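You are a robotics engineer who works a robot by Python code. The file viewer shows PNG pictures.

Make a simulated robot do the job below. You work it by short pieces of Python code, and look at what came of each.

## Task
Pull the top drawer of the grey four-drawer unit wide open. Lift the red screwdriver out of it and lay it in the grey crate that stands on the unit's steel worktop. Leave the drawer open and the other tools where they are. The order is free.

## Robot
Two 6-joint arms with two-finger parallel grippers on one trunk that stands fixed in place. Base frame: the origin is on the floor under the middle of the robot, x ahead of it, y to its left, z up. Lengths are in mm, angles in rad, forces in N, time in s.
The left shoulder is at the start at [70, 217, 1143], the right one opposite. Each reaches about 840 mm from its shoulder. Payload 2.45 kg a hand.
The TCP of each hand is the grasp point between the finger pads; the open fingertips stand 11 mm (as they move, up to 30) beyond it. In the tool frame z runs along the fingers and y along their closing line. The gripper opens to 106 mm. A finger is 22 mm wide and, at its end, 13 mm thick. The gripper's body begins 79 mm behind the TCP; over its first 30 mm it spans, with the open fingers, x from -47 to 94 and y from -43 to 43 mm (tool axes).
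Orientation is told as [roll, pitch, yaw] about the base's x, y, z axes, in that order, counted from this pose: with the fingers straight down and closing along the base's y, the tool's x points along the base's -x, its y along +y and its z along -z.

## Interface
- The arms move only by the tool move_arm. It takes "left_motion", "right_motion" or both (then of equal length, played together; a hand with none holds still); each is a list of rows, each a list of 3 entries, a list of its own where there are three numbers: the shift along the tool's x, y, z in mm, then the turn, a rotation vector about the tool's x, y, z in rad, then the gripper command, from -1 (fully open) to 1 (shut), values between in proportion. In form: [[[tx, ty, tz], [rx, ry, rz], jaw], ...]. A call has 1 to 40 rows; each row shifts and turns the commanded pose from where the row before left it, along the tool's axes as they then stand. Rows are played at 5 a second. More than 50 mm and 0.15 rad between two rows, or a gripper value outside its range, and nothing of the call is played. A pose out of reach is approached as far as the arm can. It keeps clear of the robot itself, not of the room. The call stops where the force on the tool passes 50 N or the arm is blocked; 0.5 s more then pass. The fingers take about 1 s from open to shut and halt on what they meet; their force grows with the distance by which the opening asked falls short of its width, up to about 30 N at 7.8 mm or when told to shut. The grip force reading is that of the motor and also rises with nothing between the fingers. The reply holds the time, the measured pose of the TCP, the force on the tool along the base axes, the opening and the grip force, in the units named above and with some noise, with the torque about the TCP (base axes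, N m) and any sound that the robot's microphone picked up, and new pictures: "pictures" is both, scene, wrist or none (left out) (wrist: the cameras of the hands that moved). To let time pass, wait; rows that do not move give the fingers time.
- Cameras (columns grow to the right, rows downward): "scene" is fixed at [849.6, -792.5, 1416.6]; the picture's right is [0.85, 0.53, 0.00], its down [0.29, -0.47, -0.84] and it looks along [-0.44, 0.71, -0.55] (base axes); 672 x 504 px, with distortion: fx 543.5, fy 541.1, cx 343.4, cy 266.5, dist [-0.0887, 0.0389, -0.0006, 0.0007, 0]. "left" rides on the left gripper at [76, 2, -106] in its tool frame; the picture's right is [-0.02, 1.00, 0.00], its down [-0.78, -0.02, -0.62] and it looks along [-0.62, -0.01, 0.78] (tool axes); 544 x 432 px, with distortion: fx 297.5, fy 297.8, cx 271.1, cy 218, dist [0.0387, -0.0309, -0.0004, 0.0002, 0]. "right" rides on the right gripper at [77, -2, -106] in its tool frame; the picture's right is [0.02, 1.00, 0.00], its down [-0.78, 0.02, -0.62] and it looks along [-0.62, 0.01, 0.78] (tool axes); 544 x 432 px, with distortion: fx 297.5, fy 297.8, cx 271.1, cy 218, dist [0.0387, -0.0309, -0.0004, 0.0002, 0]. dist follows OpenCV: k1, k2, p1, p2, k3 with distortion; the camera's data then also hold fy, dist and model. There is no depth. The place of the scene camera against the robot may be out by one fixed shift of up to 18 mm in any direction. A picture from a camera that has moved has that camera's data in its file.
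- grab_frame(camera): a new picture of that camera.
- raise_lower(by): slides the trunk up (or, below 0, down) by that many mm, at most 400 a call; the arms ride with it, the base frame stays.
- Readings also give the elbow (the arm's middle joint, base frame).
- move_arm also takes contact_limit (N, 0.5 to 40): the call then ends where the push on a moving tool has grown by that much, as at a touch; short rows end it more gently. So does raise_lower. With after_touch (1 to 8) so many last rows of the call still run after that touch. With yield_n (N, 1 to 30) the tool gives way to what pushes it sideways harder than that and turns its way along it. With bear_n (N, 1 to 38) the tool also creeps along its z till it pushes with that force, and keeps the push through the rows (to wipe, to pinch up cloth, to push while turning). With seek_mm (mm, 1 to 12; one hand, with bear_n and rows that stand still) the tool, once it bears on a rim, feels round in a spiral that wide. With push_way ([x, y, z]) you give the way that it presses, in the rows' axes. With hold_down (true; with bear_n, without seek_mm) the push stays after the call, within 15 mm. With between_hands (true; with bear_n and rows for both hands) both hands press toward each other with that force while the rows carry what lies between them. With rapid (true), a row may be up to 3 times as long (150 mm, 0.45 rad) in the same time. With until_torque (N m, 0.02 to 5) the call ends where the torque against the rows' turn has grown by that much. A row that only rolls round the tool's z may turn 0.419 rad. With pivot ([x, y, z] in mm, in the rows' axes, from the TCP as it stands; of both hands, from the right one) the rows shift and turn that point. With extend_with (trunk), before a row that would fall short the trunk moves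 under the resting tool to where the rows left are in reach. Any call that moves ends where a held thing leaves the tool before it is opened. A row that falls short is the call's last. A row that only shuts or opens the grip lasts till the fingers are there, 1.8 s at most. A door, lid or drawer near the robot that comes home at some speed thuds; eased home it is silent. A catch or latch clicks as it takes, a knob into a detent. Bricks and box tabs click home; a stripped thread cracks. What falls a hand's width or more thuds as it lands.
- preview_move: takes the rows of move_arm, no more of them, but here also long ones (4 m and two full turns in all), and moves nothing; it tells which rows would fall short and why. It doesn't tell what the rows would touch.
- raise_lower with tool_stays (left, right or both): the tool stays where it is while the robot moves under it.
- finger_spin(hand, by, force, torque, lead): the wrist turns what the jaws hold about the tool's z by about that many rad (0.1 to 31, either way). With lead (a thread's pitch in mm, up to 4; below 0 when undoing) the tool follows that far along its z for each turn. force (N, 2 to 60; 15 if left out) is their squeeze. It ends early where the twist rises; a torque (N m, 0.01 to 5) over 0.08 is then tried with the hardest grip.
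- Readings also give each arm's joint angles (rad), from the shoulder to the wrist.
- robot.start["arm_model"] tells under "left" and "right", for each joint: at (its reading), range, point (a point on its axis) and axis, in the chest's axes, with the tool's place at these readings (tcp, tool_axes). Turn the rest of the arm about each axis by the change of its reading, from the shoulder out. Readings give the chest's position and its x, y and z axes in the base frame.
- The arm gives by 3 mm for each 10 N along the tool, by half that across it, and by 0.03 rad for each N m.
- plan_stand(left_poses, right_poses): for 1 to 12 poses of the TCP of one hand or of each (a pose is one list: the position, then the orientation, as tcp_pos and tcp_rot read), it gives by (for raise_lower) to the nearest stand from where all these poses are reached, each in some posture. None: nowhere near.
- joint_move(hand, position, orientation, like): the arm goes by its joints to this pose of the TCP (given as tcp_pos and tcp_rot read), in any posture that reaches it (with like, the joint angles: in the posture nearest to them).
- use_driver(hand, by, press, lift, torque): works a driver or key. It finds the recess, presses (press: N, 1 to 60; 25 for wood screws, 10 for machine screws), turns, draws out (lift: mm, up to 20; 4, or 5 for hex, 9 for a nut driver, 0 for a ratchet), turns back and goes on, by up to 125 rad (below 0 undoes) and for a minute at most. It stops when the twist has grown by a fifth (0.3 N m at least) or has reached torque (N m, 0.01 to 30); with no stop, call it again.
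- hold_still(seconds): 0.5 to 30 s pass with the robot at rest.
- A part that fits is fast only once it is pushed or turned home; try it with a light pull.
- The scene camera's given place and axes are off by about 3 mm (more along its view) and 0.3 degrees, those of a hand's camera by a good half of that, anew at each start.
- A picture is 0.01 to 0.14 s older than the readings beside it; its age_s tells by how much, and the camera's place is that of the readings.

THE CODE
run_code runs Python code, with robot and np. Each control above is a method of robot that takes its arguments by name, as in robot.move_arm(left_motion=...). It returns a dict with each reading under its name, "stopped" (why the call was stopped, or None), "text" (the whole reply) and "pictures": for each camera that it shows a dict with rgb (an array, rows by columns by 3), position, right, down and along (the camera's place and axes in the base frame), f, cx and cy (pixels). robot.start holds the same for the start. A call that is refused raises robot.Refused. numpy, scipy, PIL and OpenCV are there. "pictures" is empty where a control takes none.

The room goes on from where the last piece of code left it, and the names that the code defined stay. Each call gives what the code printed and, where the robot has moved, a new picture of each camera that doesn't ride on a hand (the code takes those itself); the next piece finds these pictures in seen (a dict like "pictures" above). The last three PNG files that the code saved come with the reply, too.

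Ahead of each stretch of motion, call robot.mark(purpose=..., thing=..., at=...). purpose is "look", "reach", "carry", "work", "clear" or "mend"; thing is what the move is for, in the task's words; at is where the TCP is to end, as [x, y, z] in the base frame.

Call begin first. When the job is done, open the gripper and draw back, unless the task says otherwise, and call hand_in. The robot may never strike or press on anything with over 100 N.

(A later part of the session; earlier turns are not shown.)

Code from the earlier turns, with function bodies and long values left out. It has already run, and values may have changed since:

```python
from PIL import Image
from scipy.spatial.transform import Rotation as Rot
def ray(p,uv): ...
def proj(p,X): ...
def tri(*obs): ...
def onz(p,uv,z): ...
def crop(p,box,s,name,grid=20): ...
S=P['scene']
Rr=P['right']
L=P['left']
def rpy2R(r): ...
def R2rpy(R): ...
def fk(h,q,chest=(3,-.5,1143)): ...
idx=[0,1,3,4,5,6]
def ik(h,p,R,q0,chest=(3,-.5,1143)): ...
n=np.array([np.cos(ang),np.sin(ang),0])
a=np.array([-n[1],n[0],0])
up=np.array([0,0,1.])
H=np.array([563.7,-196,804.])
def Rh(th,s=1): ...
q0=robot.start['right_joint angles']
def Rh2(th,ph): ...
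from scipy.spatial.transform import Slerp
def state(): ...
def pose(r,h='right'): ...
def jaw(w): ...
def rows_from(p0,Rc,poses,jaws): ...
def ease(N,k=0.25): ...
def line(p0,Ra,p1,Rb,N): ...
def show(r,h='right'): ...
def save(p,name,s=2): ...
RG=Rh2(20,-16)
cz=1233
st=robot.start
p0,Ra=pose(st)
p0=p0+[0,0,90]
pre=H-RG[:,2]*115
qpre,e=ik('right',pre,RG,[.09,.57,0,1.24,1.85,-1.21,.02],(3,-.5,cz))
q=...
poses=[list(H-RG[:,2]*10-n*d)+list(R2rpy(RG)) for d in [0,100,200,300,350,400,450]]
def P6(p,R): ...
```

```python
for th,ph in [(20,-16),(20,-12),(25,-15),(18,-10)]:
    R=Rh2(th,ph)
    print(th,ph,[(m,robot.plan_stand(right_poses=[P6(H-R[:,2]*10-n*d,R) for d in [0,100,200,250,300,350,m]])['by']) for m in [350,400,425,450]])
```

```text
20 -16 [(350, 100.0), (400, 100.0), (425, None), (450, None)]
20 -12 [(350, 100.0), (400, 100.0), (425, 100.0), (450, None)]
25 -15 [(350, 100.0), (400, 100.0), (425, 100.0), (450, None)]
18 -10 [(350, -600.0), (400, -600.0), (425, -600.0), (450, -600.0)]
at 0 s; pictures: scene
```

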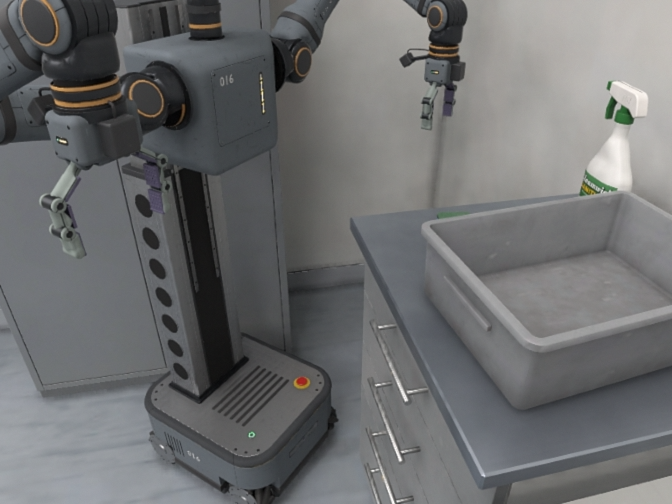

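```python
RG=Rh2(22,-14);cz=1243
pre=H-RG[:,2]*115
qpre,e=ik('right',pre,RG,qpre,(3,-.5,cz));print(qpre,e,pre)
robot.mark(purpose='reach',thing='top drawer handle',at=[float(x) for x in H-RG[:,2]*8])
r=robot.raise_lower(by=100);show(r)
r=robot.joint_move(hand='right',position=pre.tolist(),orientation=R2rpy(RG).tolist(),like=qpre.tolist());show(r)
W1=robot.grab_frame(camera='right')['pictures']['right'];save(W1,'w.png')
print(proj(W1,[[494.4,-126,805.5],[633,-265.9,803],H]))
```

```text
[ 0.00311269  0.65471248  0.          1.3258923   1.91392191 -1.15301599
  0.05061061] 1.0782816826601291e-11 [ 509.64988884 -288.50046854  845.80010531]
t
 1.9
 stopped
 None
 tcp_pos=[367.7, -481.2, 1223.8]
 tcp_rot=[0.002, 0.002, 0.001]
 contact_force=[-0.3, -0.2, -0.2]
 torque=[-0.04, 0.03, -0.02]
 opening=106.0
 grip_force=0.1
 joint angles=[0.443, 1.77, 0.0, 1.752, 1.85, -1.972, 0.192]
 chest
 [4.0, -1.0, 1241.5]
t
 5.0
 stopped
 None
 tcp_pos=[510.0, -289.3, 846.2]
 tcp_rot=[1.197, 0.093, -0.562]
 contact_force=[0.4, 0.3, -0.5]
 torque=[-0.01, 0.0, -0.02]
 opening=106.0
 grip_force=0.1
 joint angles=[0.003, 0.66, 0.0, 1.332, 1.918, -1.154, 0.054]
 chest
 [3.2, -0.2, 1243.4]
[[275.60511733 -60.41405896]
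 [267.57661521 232.94328754]
 [270.47638535 114.39951096]]
at 5 s; pictures: scene, w.png
```

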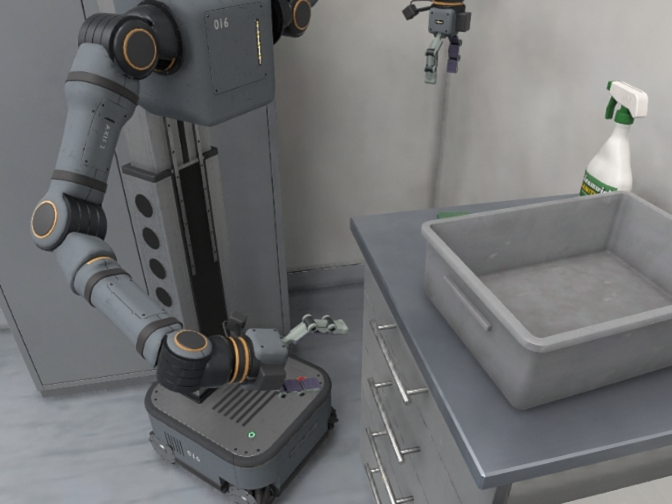

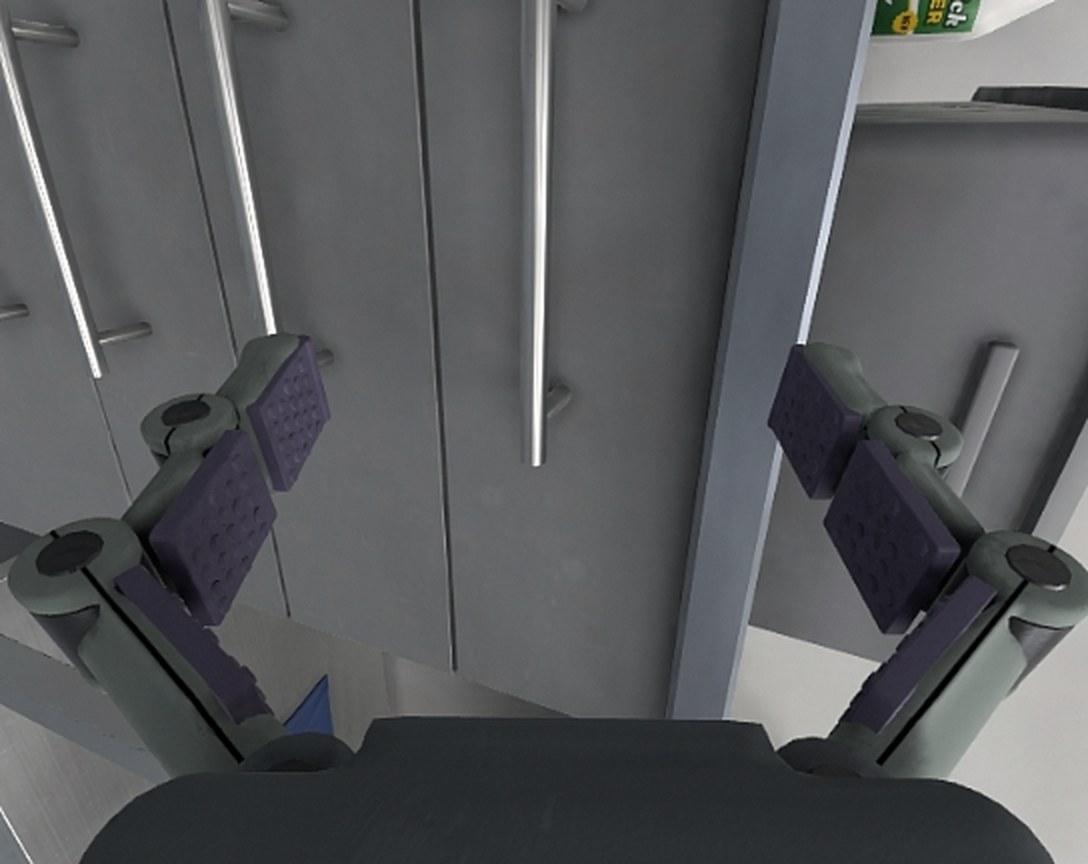

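```python
print(tri((W1,(267.3,232.3)),(S,(406.5,402)),(Rr,(383.5,221))))
H=np.array([563.5,-196,803.])
G=H-RG[:,2]*8
p,R=pose(r)
rows=rows_from(p,R,[(G,RG)]+[(G-n*d,RG) for d in range(40,481,40)],[0.3]*13)
print(robot.preview_move(right_motion=rows)['text'])
```

```text
(array([ 633. , -265.6,  802.7]), [0.3, 2.1, 2.3])
every row is in reach
at 5 s; pictures: scene
```

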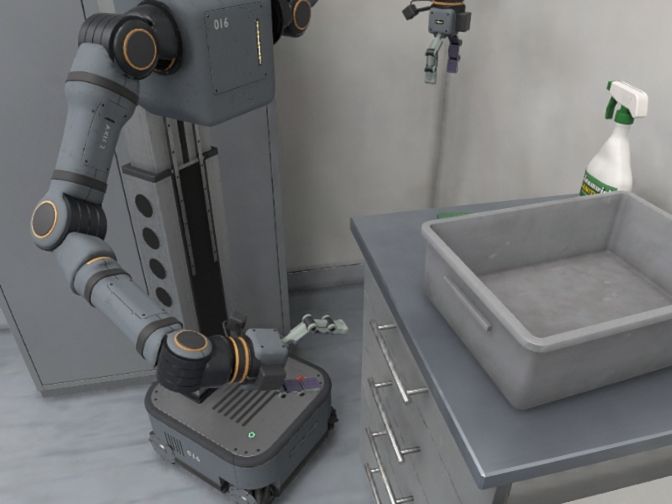

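```python
rows=rows_from(p,R,line(p,R,G,RG,9),[jaw(36)]*9)
r=robot.move_arm(right_motion=rows,pictures='wrist');show(r)
W2=r['pictures']['right'];save(W2,'w.png')
print(G,proj(W2,[[633,-265.6,802.7],H]))
```

```text
t
 7.1
 stopped
 None
 tcp_pos=[558.7, -200.4, 807.0]
 tcp_rot=[1.195, 0.09, -0.568]
 contact_force=[0.5, 0.3, -0.2]
 torque=[0.01, 0.04, 0.0]
 opening=36.3
 grip_force=0.0
 joint angles=[0.173, 0.363, 0.0, 1.182, 1.613, -1.134, 0.049]
 chest
 [3.5, 0.2, 1243.4]
[ 559.73999227 -202.4348152   805.90783341] [[267.86169682 353.91398489]
 [271.55751901 200.2778699 ]]
at 7 s; pictures: scene, w.png
```

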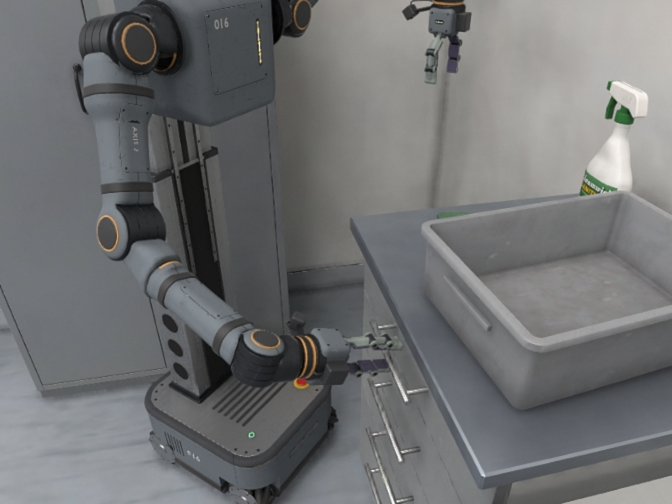

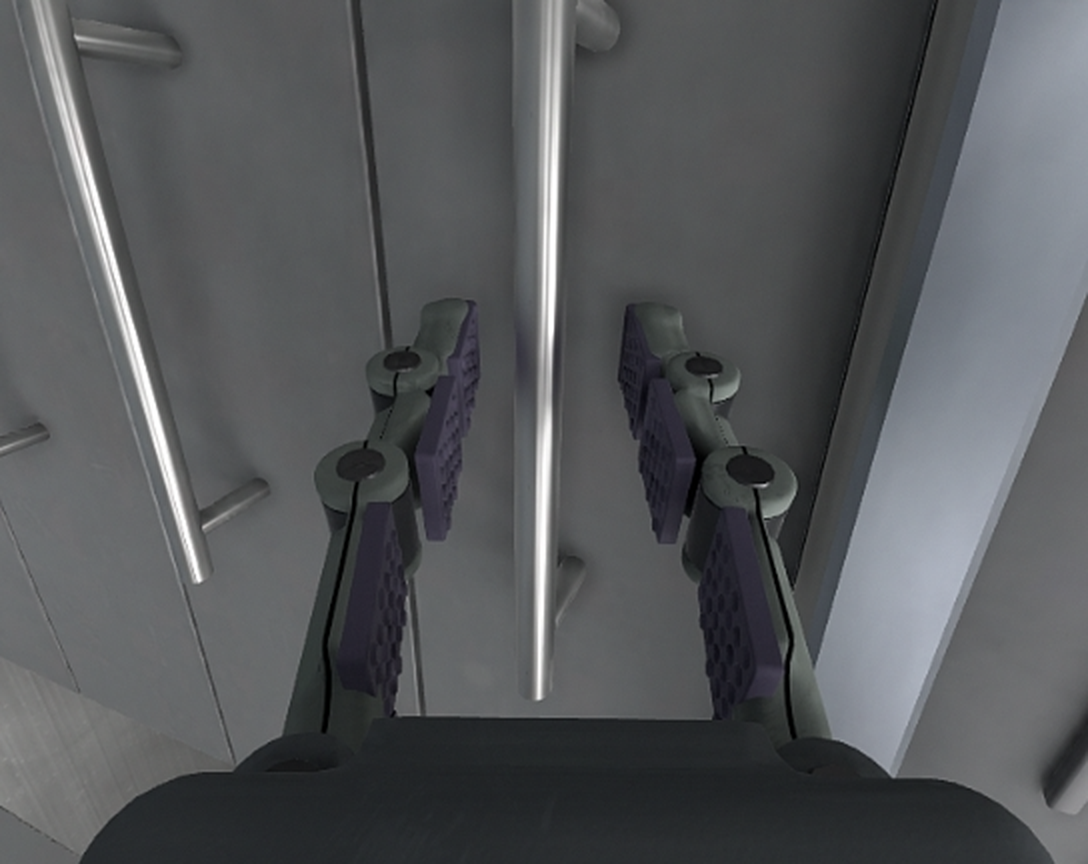

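```python
print(tri((W1,(267.3,232.3)),(W2,(267.7,348.5)),(Rr,(383.5,221))))
print(tri((W1,(281.5,198.5)),(W2,(286,285.5))))
r=robot.move_arm(right_motion=[[[0,0,0],[0,0,0],1]],pictures='wrist');show(r)
save(r['pictures']['right'],'w.png')
```

```text
(array([ 634.9, -264.8,  800.8]), [1.0, 1.8, 2.3])
(array([ 656.4, -221.6,  797.6]), [0.6, 0.6])
t
 7.9
 stopped
 None
 tcp_pos=[558.4, -202.1, 803.2]
 tcp_rot=[1.192, 0.091, -0.569]
 contact_force=[-1.2, -0.7, -0.6]
 torque=[-0.07, 0.02, -0.01]
 opening=11.7
 grip_force=29.7
 joint angles=[0.171, 0.363, 0.0, 1.182, 1.607, -1.134, 0.051]
 chest
 [3.6, -0.7, 1241.8]
at 8 s; pictures: scene, w.png
```

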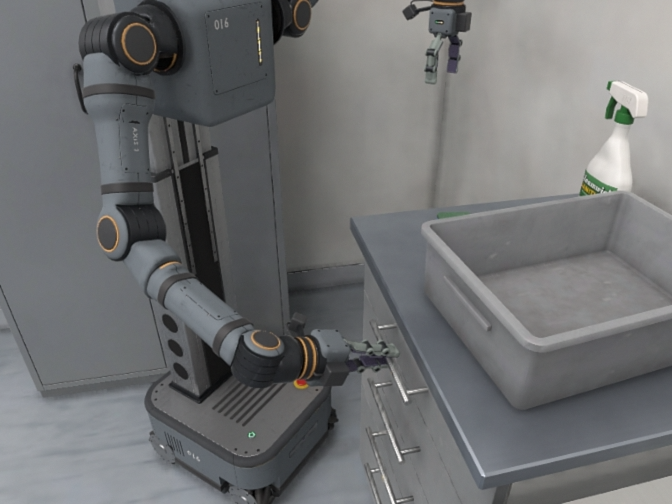

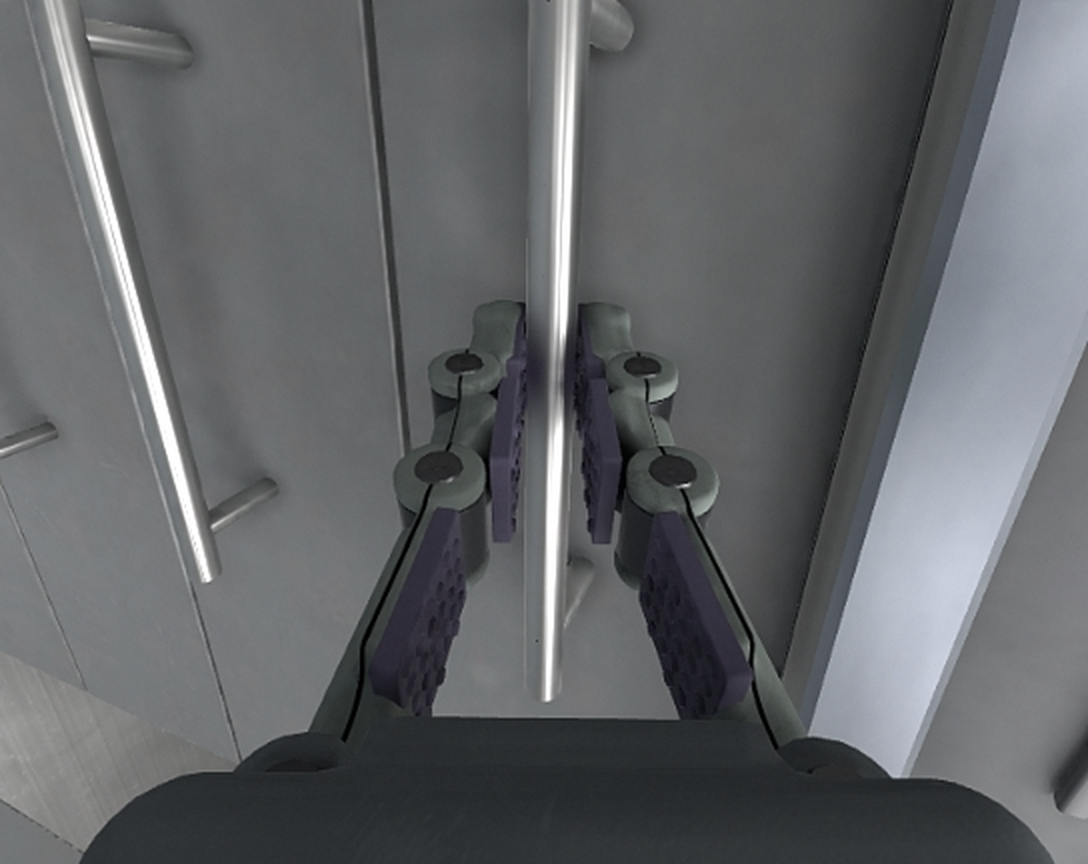

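```python
X=onz(L,(354,356),901);print('worktop back corner',X,(X-H)@n,(X-H)@a)
p,R=pose(r);Gp=p.copy()
robot.mark(purpose='work',thing='top drawer',at=[float(x) for x in p-n*400])
rows=rows_from(p,R,line(p,R,p-n*240,R,18),[1]*18)
r=robot.move_arm(right_motion=rows,yield_n=8,pictures='wrist');show(r);print(r['text'])
W3=r['pictures']['right'];save(W3,'w.png')
d=pose(r)[0]-Gp;print(d@n,d@a,d[2])
```

```text
worktop back corner [790.91439317 459.26708186 901.        ] 622.2903262246687 306.34458486384267
t
 12.0
 stopped
 None
 tcp_pos=[389.1, -370.1, 803.4]
 tcp_rot=[1.196, 0.086, -0.575]
 contact_force=[0.6, 2.0, -3.1]
 torque=[-0.15, -0.12, -0.17]
 opening=11.7
 grip_force=29.7
 joint angles=[-0.382, 0.911, 0.0, 1.297, 2.398, -1.143, -0.353]
 chest
 [4.2, -1.1, 1242.9]
clock: 12.0
left_tcp_pos: [402.6, 336.7, 1128.4]
left_tcp_rot: [0.002, 0.002, -0.001]
left_contact_force: [1.1, 0.8, -0.1]
left_torque: [0.01, -0.04, 0.02]
left_opening: 106.2
left_grip_force: 0.0
left_joint angles: [-0.035, 2.334, 0.0, 2.077, 2.253, -1.197, 0.387]
left_elbow: [107.4, 431.9, 1448.8]
right_tcp_pos: [389.1, -370.1, 803.4]
right_tcp_rot: [1.196, 0.086, -0.575]
right_contact_force: [0.6, 2.0, -3.1]
right_torque: [-0.15, -0.12, -0.17]
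right_opening: 11.7
right_grip_force: 29.7
right_joint angles: [-0.382, 0.911, 0.0, 1.297, 2.398, -1.143, -0.353]
right_elbow: [26.6, -452.4, 1060.5]
right joints allow a turn about the tool's z of: [3.316, -2.618]
trunk travel left (down, up): [-716.0, 224.0]
chest position: [4.2, -1.1, 1242.9]
chest axes: [[1.0, 0.0, -0.0025], [0.0, 1.0, 0.0007], [0.0025, -0.0007, 1.0]]
-238.5082825613789 -0.5377263443764722 0.1999999999999318
at 12 s; pictures: scene, w.png
```

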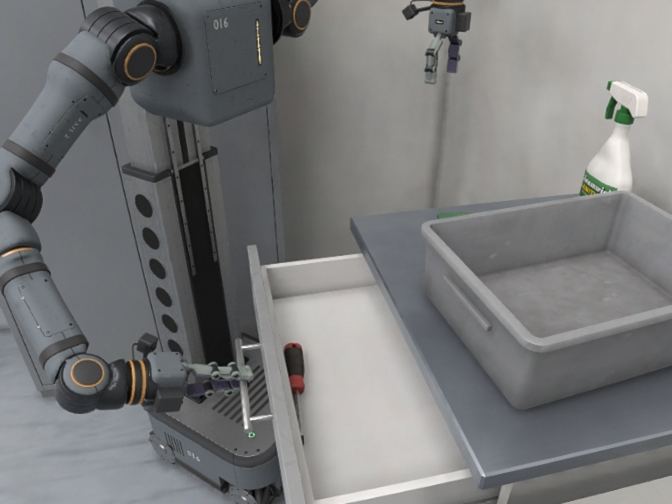

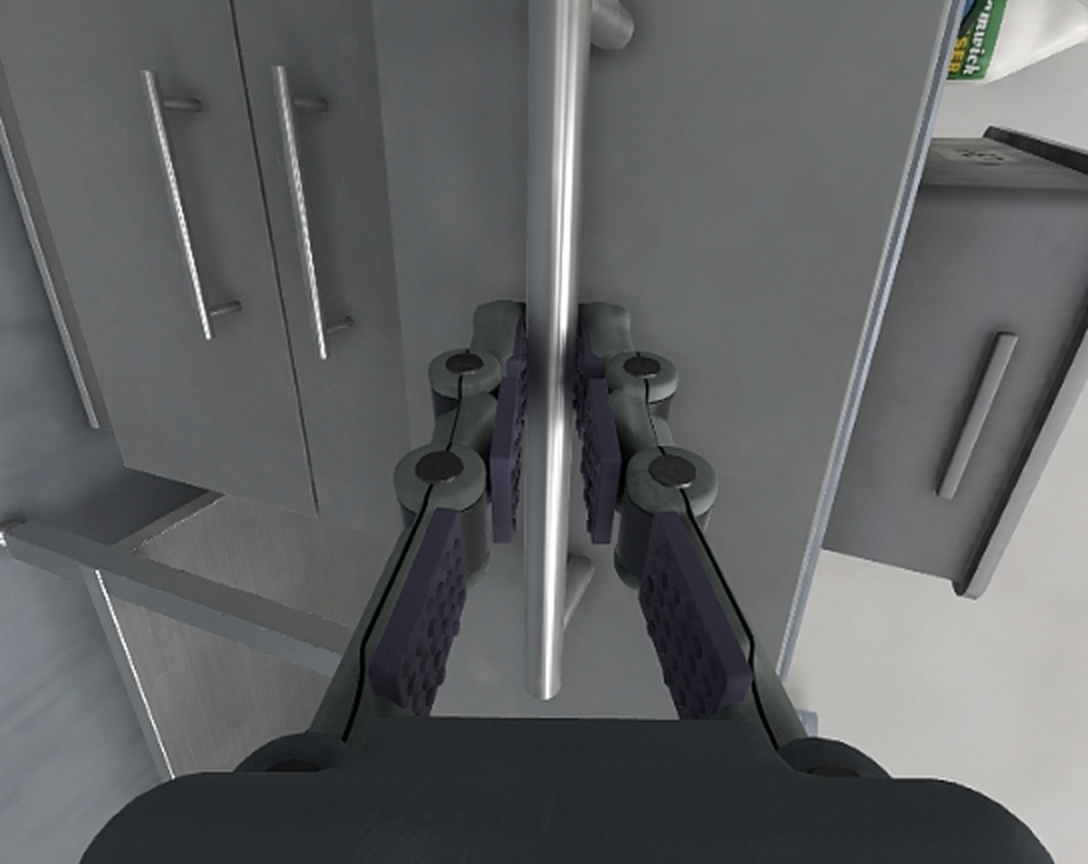

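```python
S1=seen['scene']
p,R=pose(r)
rows=rows_from(p,R,[(p-n*d,R) for d in np.linspace(0,230,24)[1:]],[1]*23)
r=robot.move_arm(right_motion=rows,yield_n=8,contact_limit=14,pictures='wrist');show(r);print(r['text'][:300])
W4=r['pictures']['right'];save(W4,'w.png')
d=pose(r)[0]-Gp;print(d@n,d@a,d[2])
```

```text
t
 21.7
 stopped
 None
 tcp_pos=[227.8, -533.2, 802.7]
 tcp_rot=[1.196, 0.089, -0.566]
 contact_force=[-1.9, 3.6, -4.2]
 torque=[-0.13, 0.0, 0.12]
 opening=11.7
 grip_force=29.5
 joint angles=[-0.396, 1.005, 0.0, 0.604, 2.536, -1.735, -0.749]
 chest
 [1.0, -1.9, 1242.1]
clock: 21.7
left_tcp_pos: [402.3, 336.1, 1129.0]
left_tcp_rot: [0.002, 0.002, -0.001]
left_contact_force: [0.4, -0.2, 0.8]
left_torque: [-0.01, 0.01, 0.01]
left_opening: 106.2
left_grip_force: 0.0
left_joint angles: [-0.038, 2.337, 0.0, 2.075, 2.255, -1.194, 0.384]
left_elbow: [106.6, 432.6, 1450.7]
-467.881667563267 -3.2117220017397705 -0.5
at 22 s; pictures: scene, w.png
```

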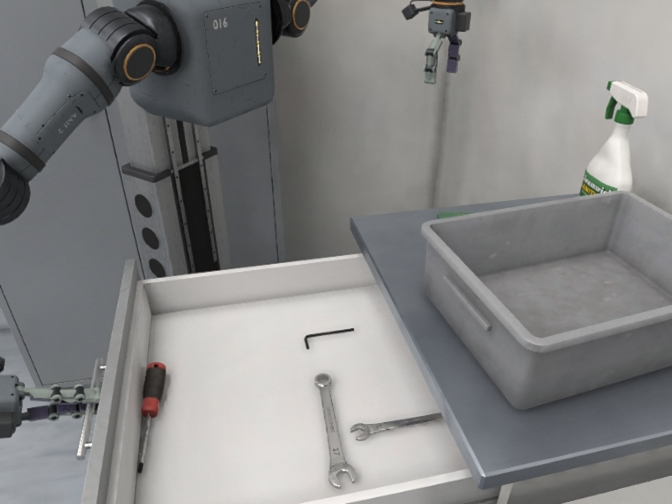

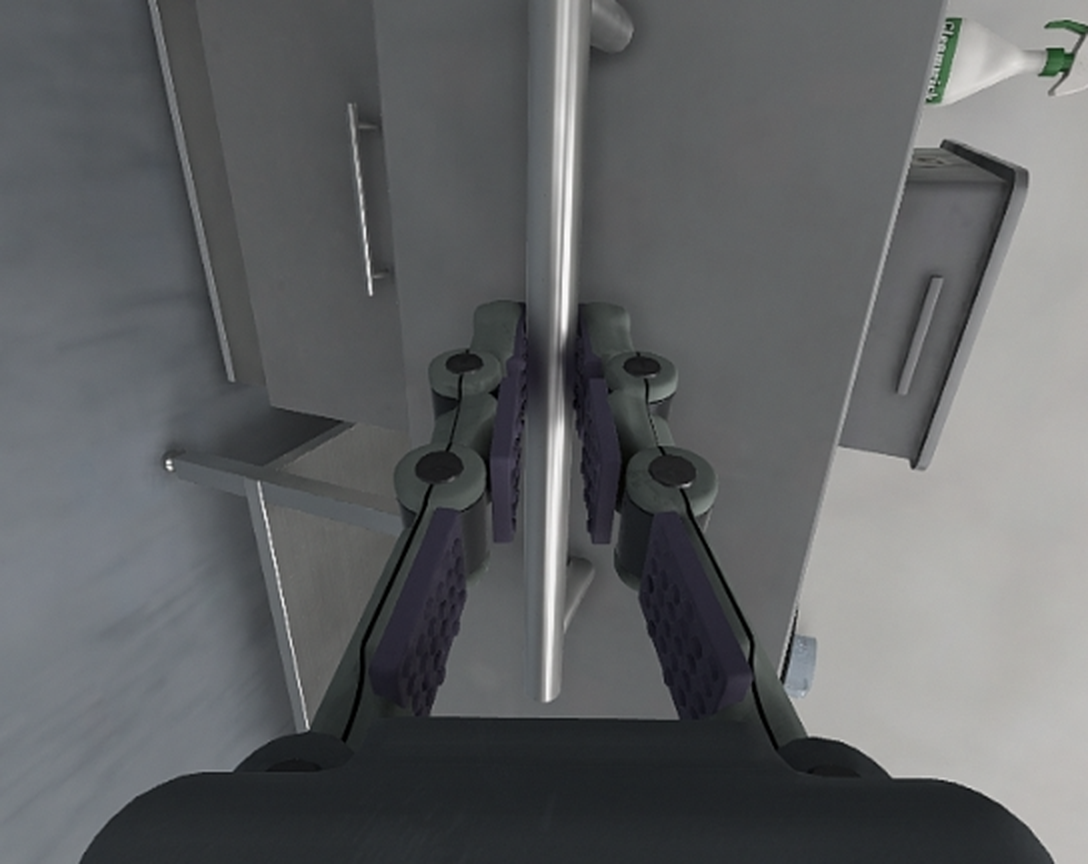

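```python
S2=seen['scene']
D1=np.array([389.1,-370.1,803.4])-Gp;D2=pose(r)[0]-Gp
crop(S1,(230,230,400,504),5,'a.png')
crop(S2,(60,240,230,504),5,'b.png')
save(S2,'c.png')
```

```text
at 22 s; pictures: a.png, b.png, c.png
```

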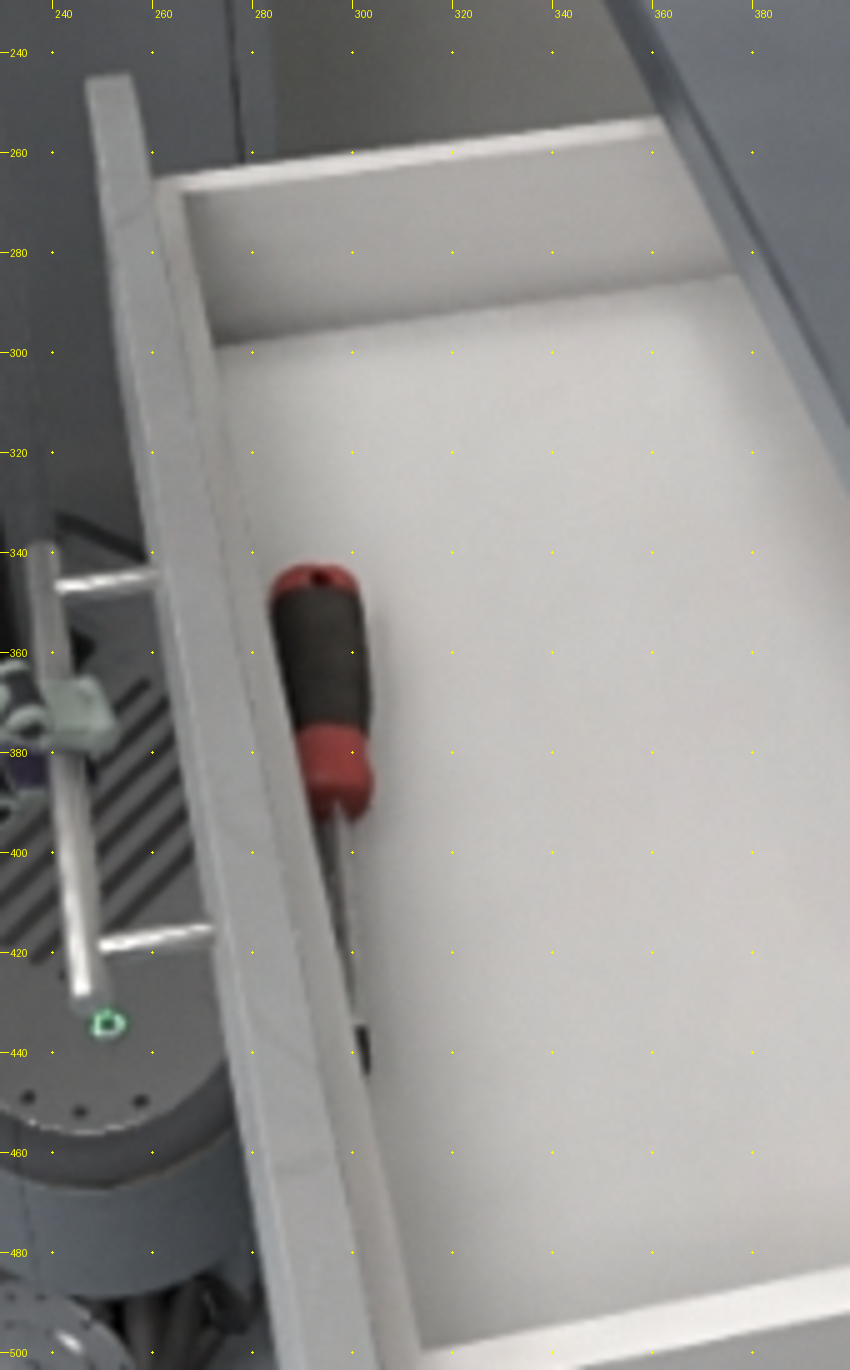

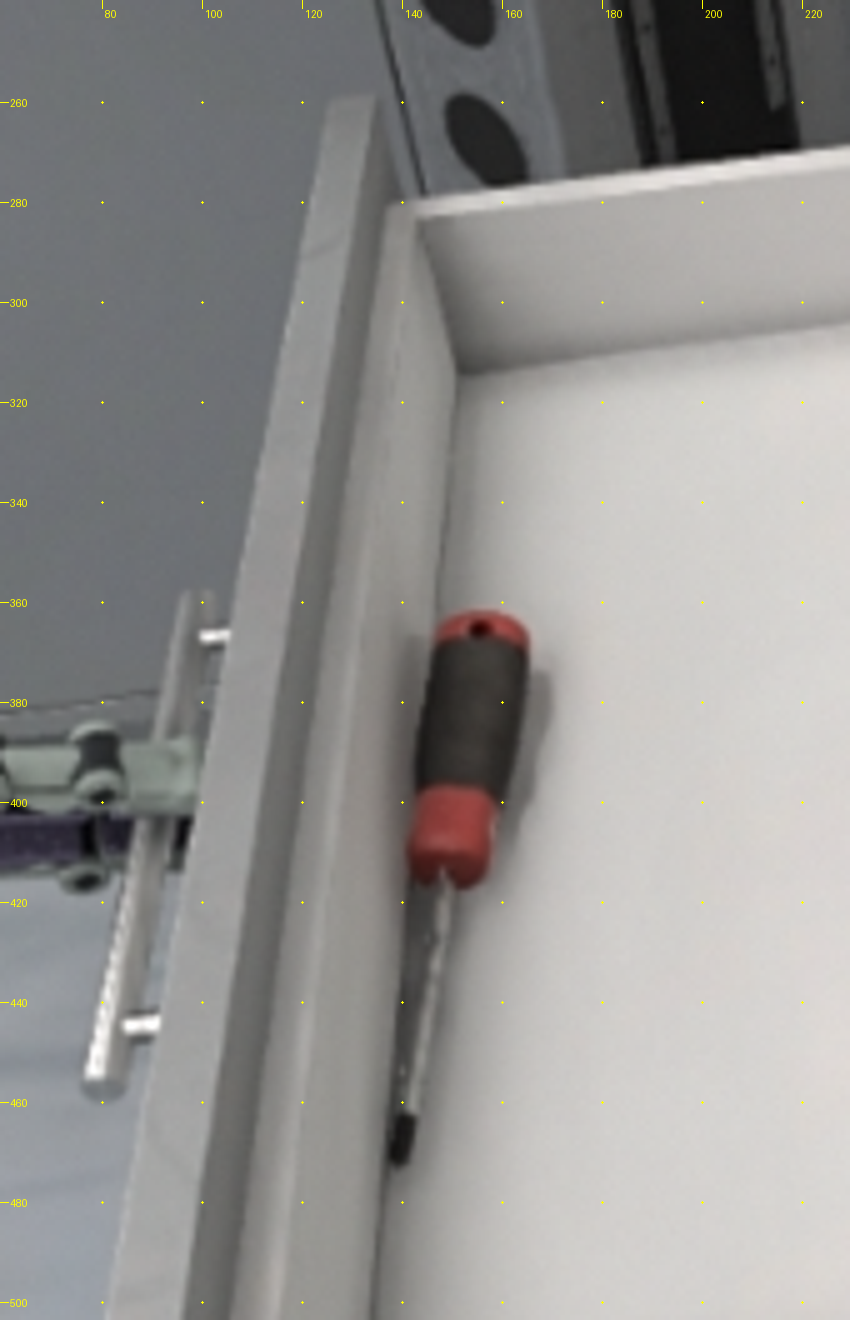

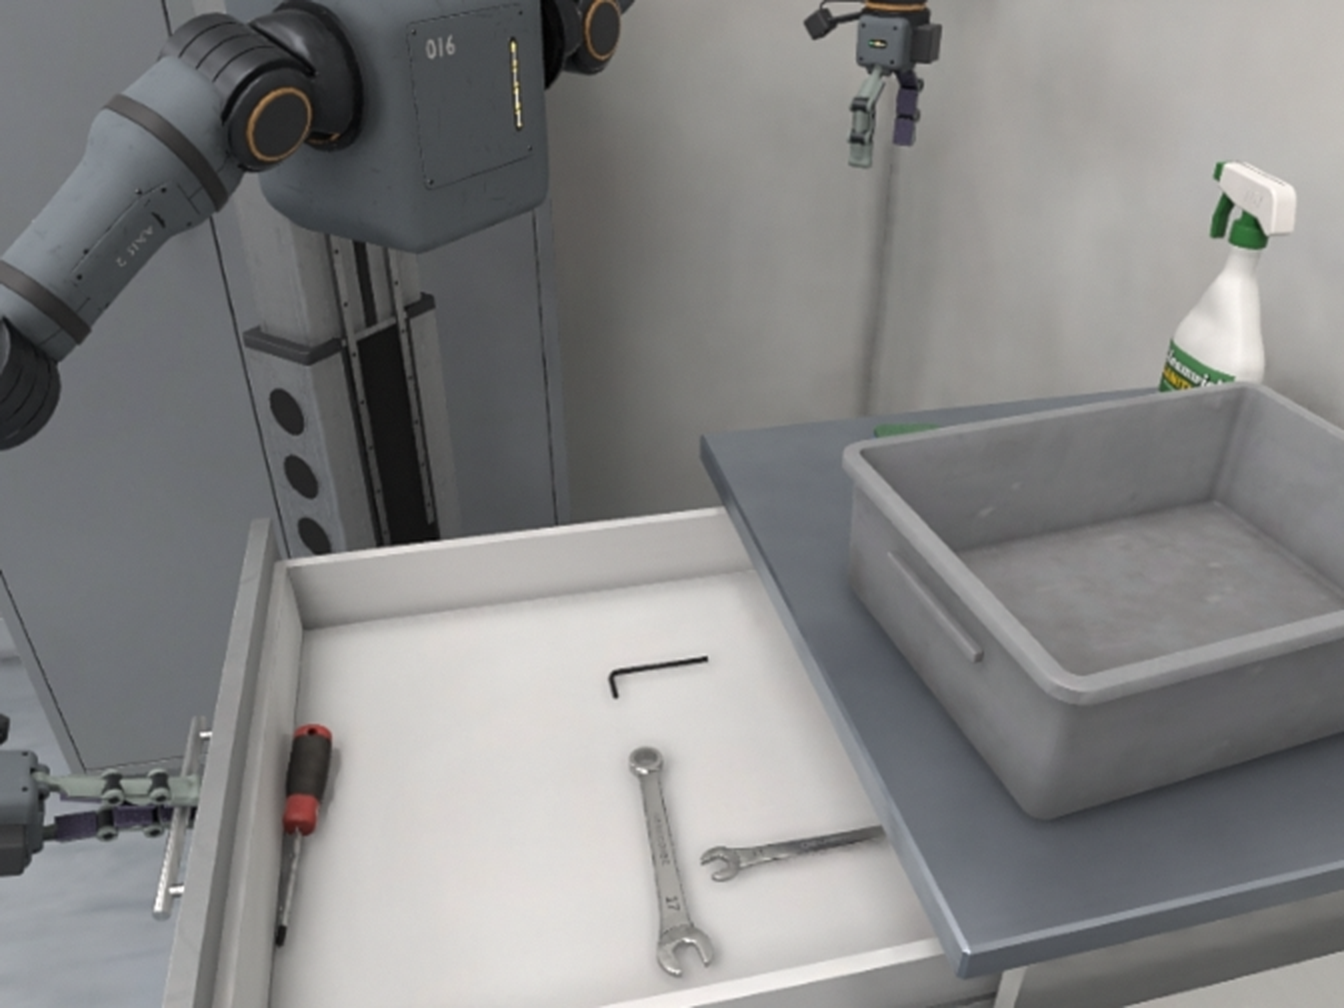

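```python
S1v=dict(S1);S1v['position']=S1['position']+(D2-D1)
S0v=dict(S);S0v['position']=S['position']+D2
ang=np.radians(45.0)
n=np.array([np.cos(ang),np.sin(ang),0]); a=np.array([-n[1],n[0],0])
H2=H+D2
def loc(X): X=np.array(X);return np.array([(X-H2)@n,(X-H2)@a,X[2]]).round(1)
def T(name,u1,u2):
    X,e=tri((S1v,u1),(S2,u2));print(name,X,loc(X),e);return X
T('bar far',(238,338),(99.5,358))
T('bar near',(247.5,429.5),(80.3,456.5))
T('front top outer',(246.7,244.7),(125,259.3))
T('front top inner',(255.8,244.2),(134.6,258.3))
T('box top inner corner',(266.5,268),(143,283.2))
T('hole',(293.3,345),(155.3,365.2))
T('butt',(293,342.3),(156,361.5))
T('black/red',(295.5,374.5),(150.7,396.5))
T('shaft root',(296.5,391),(148.5,415))
T('tip start',(301.5,434.5),(141,462.3))
T('tip end',(302.5,444.5),(139.3,472.5))
for z in [750,755,760,765,770,775,780]:
    print(z,loc(onz(S2,(151,314.5),z)),loc(onz(S2,(147,360),z)),loc(onz(S2,(134,500),z)),loc(onz(S2,(139.3,472.5),z+3)))
```

```text
bar far [ 162.7 -449.4  805.8] [  5.3 104.6 805.8] [0.5, 0.5]
bar near [ 301.9 -591.2  801.7] [  3.5 -94.1 801.7] [1.2, 1.2]
front top outer [  52.9 -285.9  874.8] [ 43.3 297.8 874.8] [0.5, 0.5]
front top inner [  65.3 -273.5  874. ] [ 60.8 297.8 874. ] [1.0, 1.0]
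box top inner corner [ 108.1 -297.3  846.4] [ 74.2 250.7 846.4] [1.0, 1.0]
hole [ 247.6 -405.9  797.7] [ 96.1  75.3 797.7] [0.9, 0.9]
butt [ 242.1 -399.4  797.2] [ 96.8  83.8 797.2] [1.5, 1.5]
black/red [ 285.2 -452.6  786.8] [ 89.7  15.7 786.8] [1.2, 1.2]
shaft root [ 303.7 -476.   778.5] [ 86.2 -13.9 778.5] [0.6, 0.6]
tip start [ 358.9 -540.7  775.1] [ 79.5 -98.7 775.1] [0.7, 0.7]
tip end [ 369.6 -553.5  773.8] [  78.  -115.3  773.8] [1.2, 1.2]
750 [ 68.3 283.1 750. ] [ 68.7 147.8 750. ] [  67.1 -139.6  750. ] [ 72.3 -97.3 753. ]
755 [ 69.6 276.3 755. ] [ 70.1 142.  755. ] [  68.5 -143.3  755. ] [  73.6 -101.3  758. ]
760 [ 71.  269.5 760. ] [ 71.4 136.2 760. ] [  69.9 -146.9  760. ] [  74.9 -105.3  763. ]
765 [ 72.3 262.7 765. ] [ 72.8 130.4 765. ] [  71.2 -150.5  765. ] [  76.3 -109.2  768. ]
770 [ 73.7 255.9 770. ] [ 74.1 124.7 770. ] [  72.6 -154.2  770. ] [  77.6 -113.2  773. ]
775 [ 75.  249.1 775. ] [ 75.5 118.9 775. ] [  73.9 -157.8  775. ] [  78.9 -117.1  778. ]
780 [ 76.4 242.3 780. ] [ 76.8 113.1 780. ] [  75.3 -161.4  780. ] [  80.2 -121.1  783. ]
at 22 s; pictures: none, as the robot has not moved
```

```python
qn=np.array(r['right_joint angles']);pn,Rn=pose(r)
for cz in [1242,1210,1180]:
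    q=qn
    for d in [0,10,20,30,40,50,60]:
        q,e=ik('right',pn-n*d,Rn,q,(1,-2,cz));print(cz,d,q[idx].round(2),round(e,1))
print(robot.preview_move(right_motion=rows_from(pn,Rn,[(pn-n*d,Rn) for d in range(10,71,10)],[1]*7))['text'])
def W(nn,aa,z): return np.array([H2[0],H2[1],0])+n*nn+a*aa+up*z
for cz in [1242,1200,1300]:
  for extra in [0,30]:
    for th in [90,110,125]:
        q,e=ik('right',W(95-extra,30,810),Rh(np.radians(th)),[-.3,1.1,0,2,1.2,-1.5,.9],(3,-.5,cz));print(cz,extra,th,q[idx].round(2),round(e,1),fk('right',q,(3,-.5,cz))[2][3].round())
```

```text
1242 0 [-0.37  1.    0.59  2.52 -1.74 -0.74] 0.0
1242 10 [-0.31  0.98  0.49  2.46 -1.8  -0.77] 0.0
1242 20 [-0.2   0.97  0.35  2.36 -1.87 -0.81] 0.0
1242 30 [-0.08  0.96  0.19  2.24 -1.94 -0.86] 2.4
1242 40 [-0.1   0.97  0.19  2.26 -1.94 -0.87] 6.3
1242 50 [-0.12  0.98  0.19  2.27 -1.94 -0.88] 10.3
1242 60 [-0.15  0.99  0.19  2.29 -1.93 -0.89] 14.3
1210 0 [-0.66  1.14  0.82  2.79 -1.63 -0.75] 0.0
1210 10 [-0.62  1.12  0.76  2.76 -1.67 -0.75] 0.0
1210 20 [-0.58  1.1   0.7   2.72 -1.72 -0.76] 0.0
1210 30 [-0.52  1.09  0.62  2.67 -1.77 -0.76] 0.0
1210 40 [-0.45  1.07  0.53  2.6  -1.83 -0.78] 0.0
1210 50 [-0.33  1.04  0.39  2.49 -1.91 -0.8 ] 0.0
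1210 60 [-0.15  1.03  0.19  2.31 -2.01 -0.86] 1.9
1180 0 [-0.7   1.2   0.84  2.86 -1.68 -0.74] 11.1
1180 10 [-0.71  1.2   0.81  2.86 -1.7  -0.75] 9.2
1180 20 [-0.71  1.19  0.78  2.86 -1.72 -0.76] 7.1
1180 30 [-0.71  1.19  0.75  2.86 -1.74 -0.78] 4.8
1180 40 [-0.71  1.19  0.72  2.86 -1.76 -0.79] 2.3
1180 50 [-0.71  1.18  0.68  2.85 -1.78 -0.8 ] 0.0
1180 60 [-0.62  1.15  0.59  2.78 -1.84 -0.79] 0.0
right hand would fall short: row 3, 4, 5, 6, 7 (row 3: the arm is stretched; short by 5.0 mm and 0.0 rad; the last pose is in reach with the trunk moved by -50.0 mm; with extend_with the robot looks for a place from which the rows are in reach)
1242 0 90 [-0.76  1.57  1.95  1.25 -0.99  1.28] 33.2 [  92. -514. 1222.]
1242 0 110 [-0.47  1.09  2.    0.82 -1.66  1.18] 0.0 [  36. -481. 1107.]
1242 0 125 [-0.29  0.72  1.92  0.35 -2.01  0.93] 12.8 [  36. -413. 1020.]
1242 30 90 [-0.78  1.57  1.89  1.29 -1.    1.21] 48.2 [  92. -514. 1222.]
1242 30 110 [-0.76  1.57  2.    1.11 -1.25  1.39] 2.7 [  92. -514. 1222.]
1242 30 125 [-0.33  0.8   1.91  0.42 -2.    0.97] 0.0 [  31. -430. 1037.]
1200 0 90 [-0.63  1.57  1.98  1.31 -1.18  1.27] 51.7 [  95. -514. 1183.]
1200 0 110 [-0.62  1.57  2.08  1.17 -1.4   1.41] 4.0 [  95. -514. 1184.]
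1200 0 125 [-0.34  0.97  2.04  0.65 -2.01  1.12] 16.7 [  43. -462. 1032.]
1200 30 90 [-0.65  1.57  1.92  1.34 -1.2   1.2 ] 67.6 [  94. -514. 1183.]
1200 30 110 [-0.65  1.57  2.04  1.17 -1.41  1.38] 20.4 [  94. -514. 1183.]
1200 30 125 [-0.38  1.02  2.02  0.67 -2.01  1.13] 1.2 [  41. -470. 1044.]
1300 0 90 [-0.92  1.57  1.9   1.17 -0.72  1.3 ] 0.5 [  89. -514. 1277.]
1300 0 110 [-0.38  0.78  1.84  0.54 -1.68  0.99] 0.0 [  20. -427. 1094.]
1300 0 125 [-0.2   0.5   1.71  0.07 -1.95  0.79] 0.0 [  47. -358. 1038.]
1300 30 90 [-0.95  1.57  1.85  1.22 -0.71  1.23] 14.2 [  88. -514. 1277.]
1300 30 110 [-0.5   0.95  1.86  0.67 -1.55  1.06] 0.0 [  14. -458. 1134.]
1300 30 125 [-0.29  0.61  1.74  0.19 -1.9   0.85] 0.0 [  30. -387. 1058.]
at 22 s; pictures: scene
```

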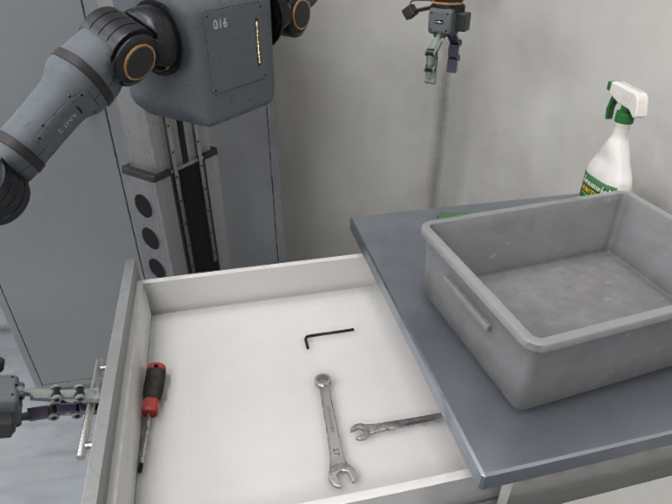

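```python
robot.mark(purpose='work',thing='top drawer',at=[float(x) for x in pn-n*20])
rows=rows_from(pn,Rn,[(pn-n*d,Rn) for d in [5,10,15,20]],[1]*4)
r=robot.move_arm(right_motion=rows,contact_limit=12);show(r);print(r['text'][:200])
D3=pose(r)[0]-Gp;print(D3@n,D3@a,D3[2])
```

```text
t
 23.1
 stopped
 stopped in row 4 (right hand): the force on the tool changed by as much as was asked; the commanded pose now lies on the row's line, as far along as the tool got
 tcp_pos=[222.5, -537.7, 802.1]
 tcp_rot=[1.203, 0.087, -0.566]
 contact_force=[1.9, 3.2, -0.3]
 torque=[-0.08, -0.05, -0.12]
 opening=11.7
 grip_force=29.5
 joint angles=[-0.342, 0.991, 0.0, 0.529, 2.492, -1.78, -0.766]
 chest
 [0.8, -1.7, 1242.1]
clock: 23.1
left_tcp_pos: [402.1, 336.1, 1129.0]
left_tcp_rot: [0.002, 0.002, -0.003]
left_contact_force: [-0.8, 0.0, 0.4]
left_torque: [0.0, -0.03, 0.02]
left_opening: 106.2
left_grip_force: 0.1
left
-474.82220356676663 0.2121320343559004 -1.1000000000000227
at 23 s; pictures: scene
```

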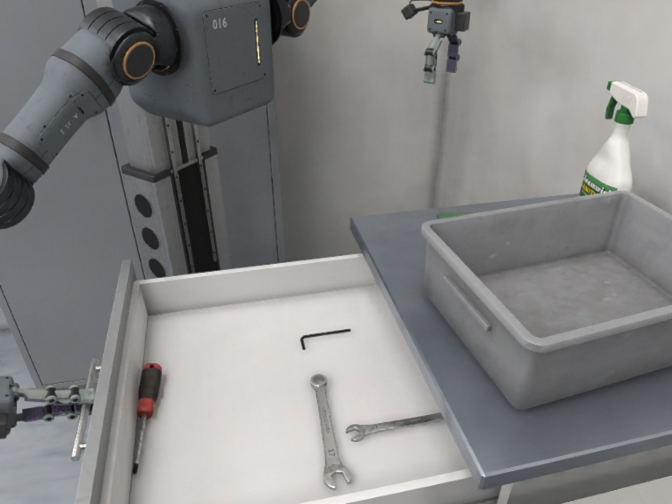

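```python
S3=seen['scene']
H2=H+D3
pn,Rn=pose(r);qn=np.array(r['right_joint angles'])
print('tcp loc',loc(pn))
def gpts(op):
    tip=11+19*min(1,(106-op)/60)
    pts=[]
    for sx in (-11,11):
        for sy in (-1,1):
            pts+=[(sx,sy*op/2,tip),(sx,sy*(op/2+13),tip),(sx,sy*(op/2+21),tip-28),(sx,sy*(op/2+23),tip-55)]
    for x in(-47,0,50,94):
        for y in(-43,0,43):
            for z in(-79,-109,-150):pts.append((x,y,z))
    return np.array(pts,float)
boxes={'panel':((39,59),(-295,295),(728,873)),'wall':((57,71),(-262,262),(760,845)),'bar':((-6,6),(-100,100),(795,808)),
 'top':((489,1100),(-308,308),(0,901))}
def clear(p,R,op,names=None):
    X=gpts(op)@R.T+p
    Lc=np.c_[(X-H2)@n,(X-H2)@a,X[:,2]]
    out={}
    for k,b in boxes.items():
        b=np.array(b,float);d=np.maximum(np.maximum(b[:,0]-Lc,Lc-b[:,1]),0);out[k]=int(np.linalg.norm(d,axis=1).min())
    return out
CZ=1322
RP=Rh(np.radians(108))
hov=W(120,40,900)
qh,e=ik('right',hov,RP,[-.4,.9,0,1.9,.6,-1.6,1.],(3,-.5,CZ));print(qh,e,hov)
b=pn-Rn[:,2]*22
qb,e=ik('right',b,Rn,qn,(1,-2,1242));print(qb,e)
for dz in [0,20,40,60,80]: print(dz,clear(b+up*dz,Rn,106))
for s in np.linspace(0,1,16):
    q=qb*(1-s)+qh*s;p,R,pts=fk('right',q,(3,-.5,CZ));print(loc(p),R[:,2].round(2),clear(p,R,106))
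```

```text
tcp loc [-7.900e+00 -7.000e-01  8.021e+02]
[-0.45272048  1.08610631  0.          2.05284611  0.83917553 -1.67305567
  1.22133221] 3.233278342533333e-13 [ 284.16854249 -418.46291501  900.        ]
[-0.0632765   0.96853854  0.          0.19085978  2.24152965 -1.95102617
 -0.84981714] 1.0057622842721752
0 {'panel': 30, 'wall': 52, 'bar': 46, 'top': 480}
20 {'panel': 33, 'wall': 60, 'bar': 34, 'top': 480}
40 {'panel': 40, 'wall': 72, 'bar': 29, 'top': 480}
60 {'panel': 54, 'wall': 87, 'bar': 30, 'top': 480}
80 {'panel': 70, 'wall': 92, 'bar': 37, 'top': 482}
[-24.9  -5.8 890.4] [ 0.48  0.8  -0.36] {'panel': 69, 'wall': 89, 'bar': 35, 'top': 479}
[-14.6   1.7 884.3] [ 0.34  0.85 -0.4 ] {'panel': 54, 'wall': 83, 'bar': 28, 'top': 462}
[ -6.3   9.5 878.6] [ 0.2   0.87 -0.45] {'panel': 40, 'wall': 71, 'bar': 25, 'top': 447}
[3.000e-01 1.700e+01 8.735e+02] [ 0.07  0.87 -0.5 ] {'panel': 29, 'wall': 58, 'bar': 23, 'top': 433}
[  5.5  23.7 869. ] [-0.07  0.84 -0.54] {'panel': 17, 'wall': 45, 'bar': 24, 'top': 423}
[  9.9  29.3 865.1] [-0.19  0.78 -0.59] {'panel': 7, 'wall': 34, 'bar': 26, 'top': 414}
[ 13.8  33.5 862.1] [-0.3   0.71 -0.64] {'panel': 9, 'wall': 23, 'bar': 29, 'top': 408}
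[ 18.1  36.2 860. ] [-0.38  0.62 -0.68] {'panel': 9, 'wall': 13, 'bar': 32, 'top': 400}
[ 23.2  37.5 859. ] [-0.45  0.51 -0.73] {'panel': 15, 'wall': 8, 'bar': 35, 'top': 390}
[ 29.9  37.6 859.3] [-0.49  0.4  -0.77] {'panel': 17, 'wall': 11, 'bar': 39, 'top': 379}
[ 38.5  36.9 861.1] [-0.51  0.28 -0.81] {'panel': 25, 'wall': 18, 'bar': 44, 'top': 367}
[ 49.5  35.7 864.5] [-0.5   0.16 -0.85] {'panel': 37, 'wall': 27, 'bar': 52, 'top': 354}
[ 63.2  34.9 869.9] [-0.46  0.04 -0.89] {'panel': 29, 'wall': 39, 'bar': 62, 'top': 340}
[ 79.6  34.8 877.4] [-0.4  -0.06 -0.91] {'panel': 15, 'wall': 47, 'bar': 75, 'top': 323}
[ 98.6  36.4 887.4] [-0.32 -0.15 -0.94] {'panel': 20, 'wall': 49, 'bar': 93, 'top': 304}
[120.  40. 900.] [-0.22 -0.22 -0.95] {'panel': 33, 'wall': 60, 'bar': 112, 'top': 283}
at 23 s; pictures: none, as the robot has not moved
```

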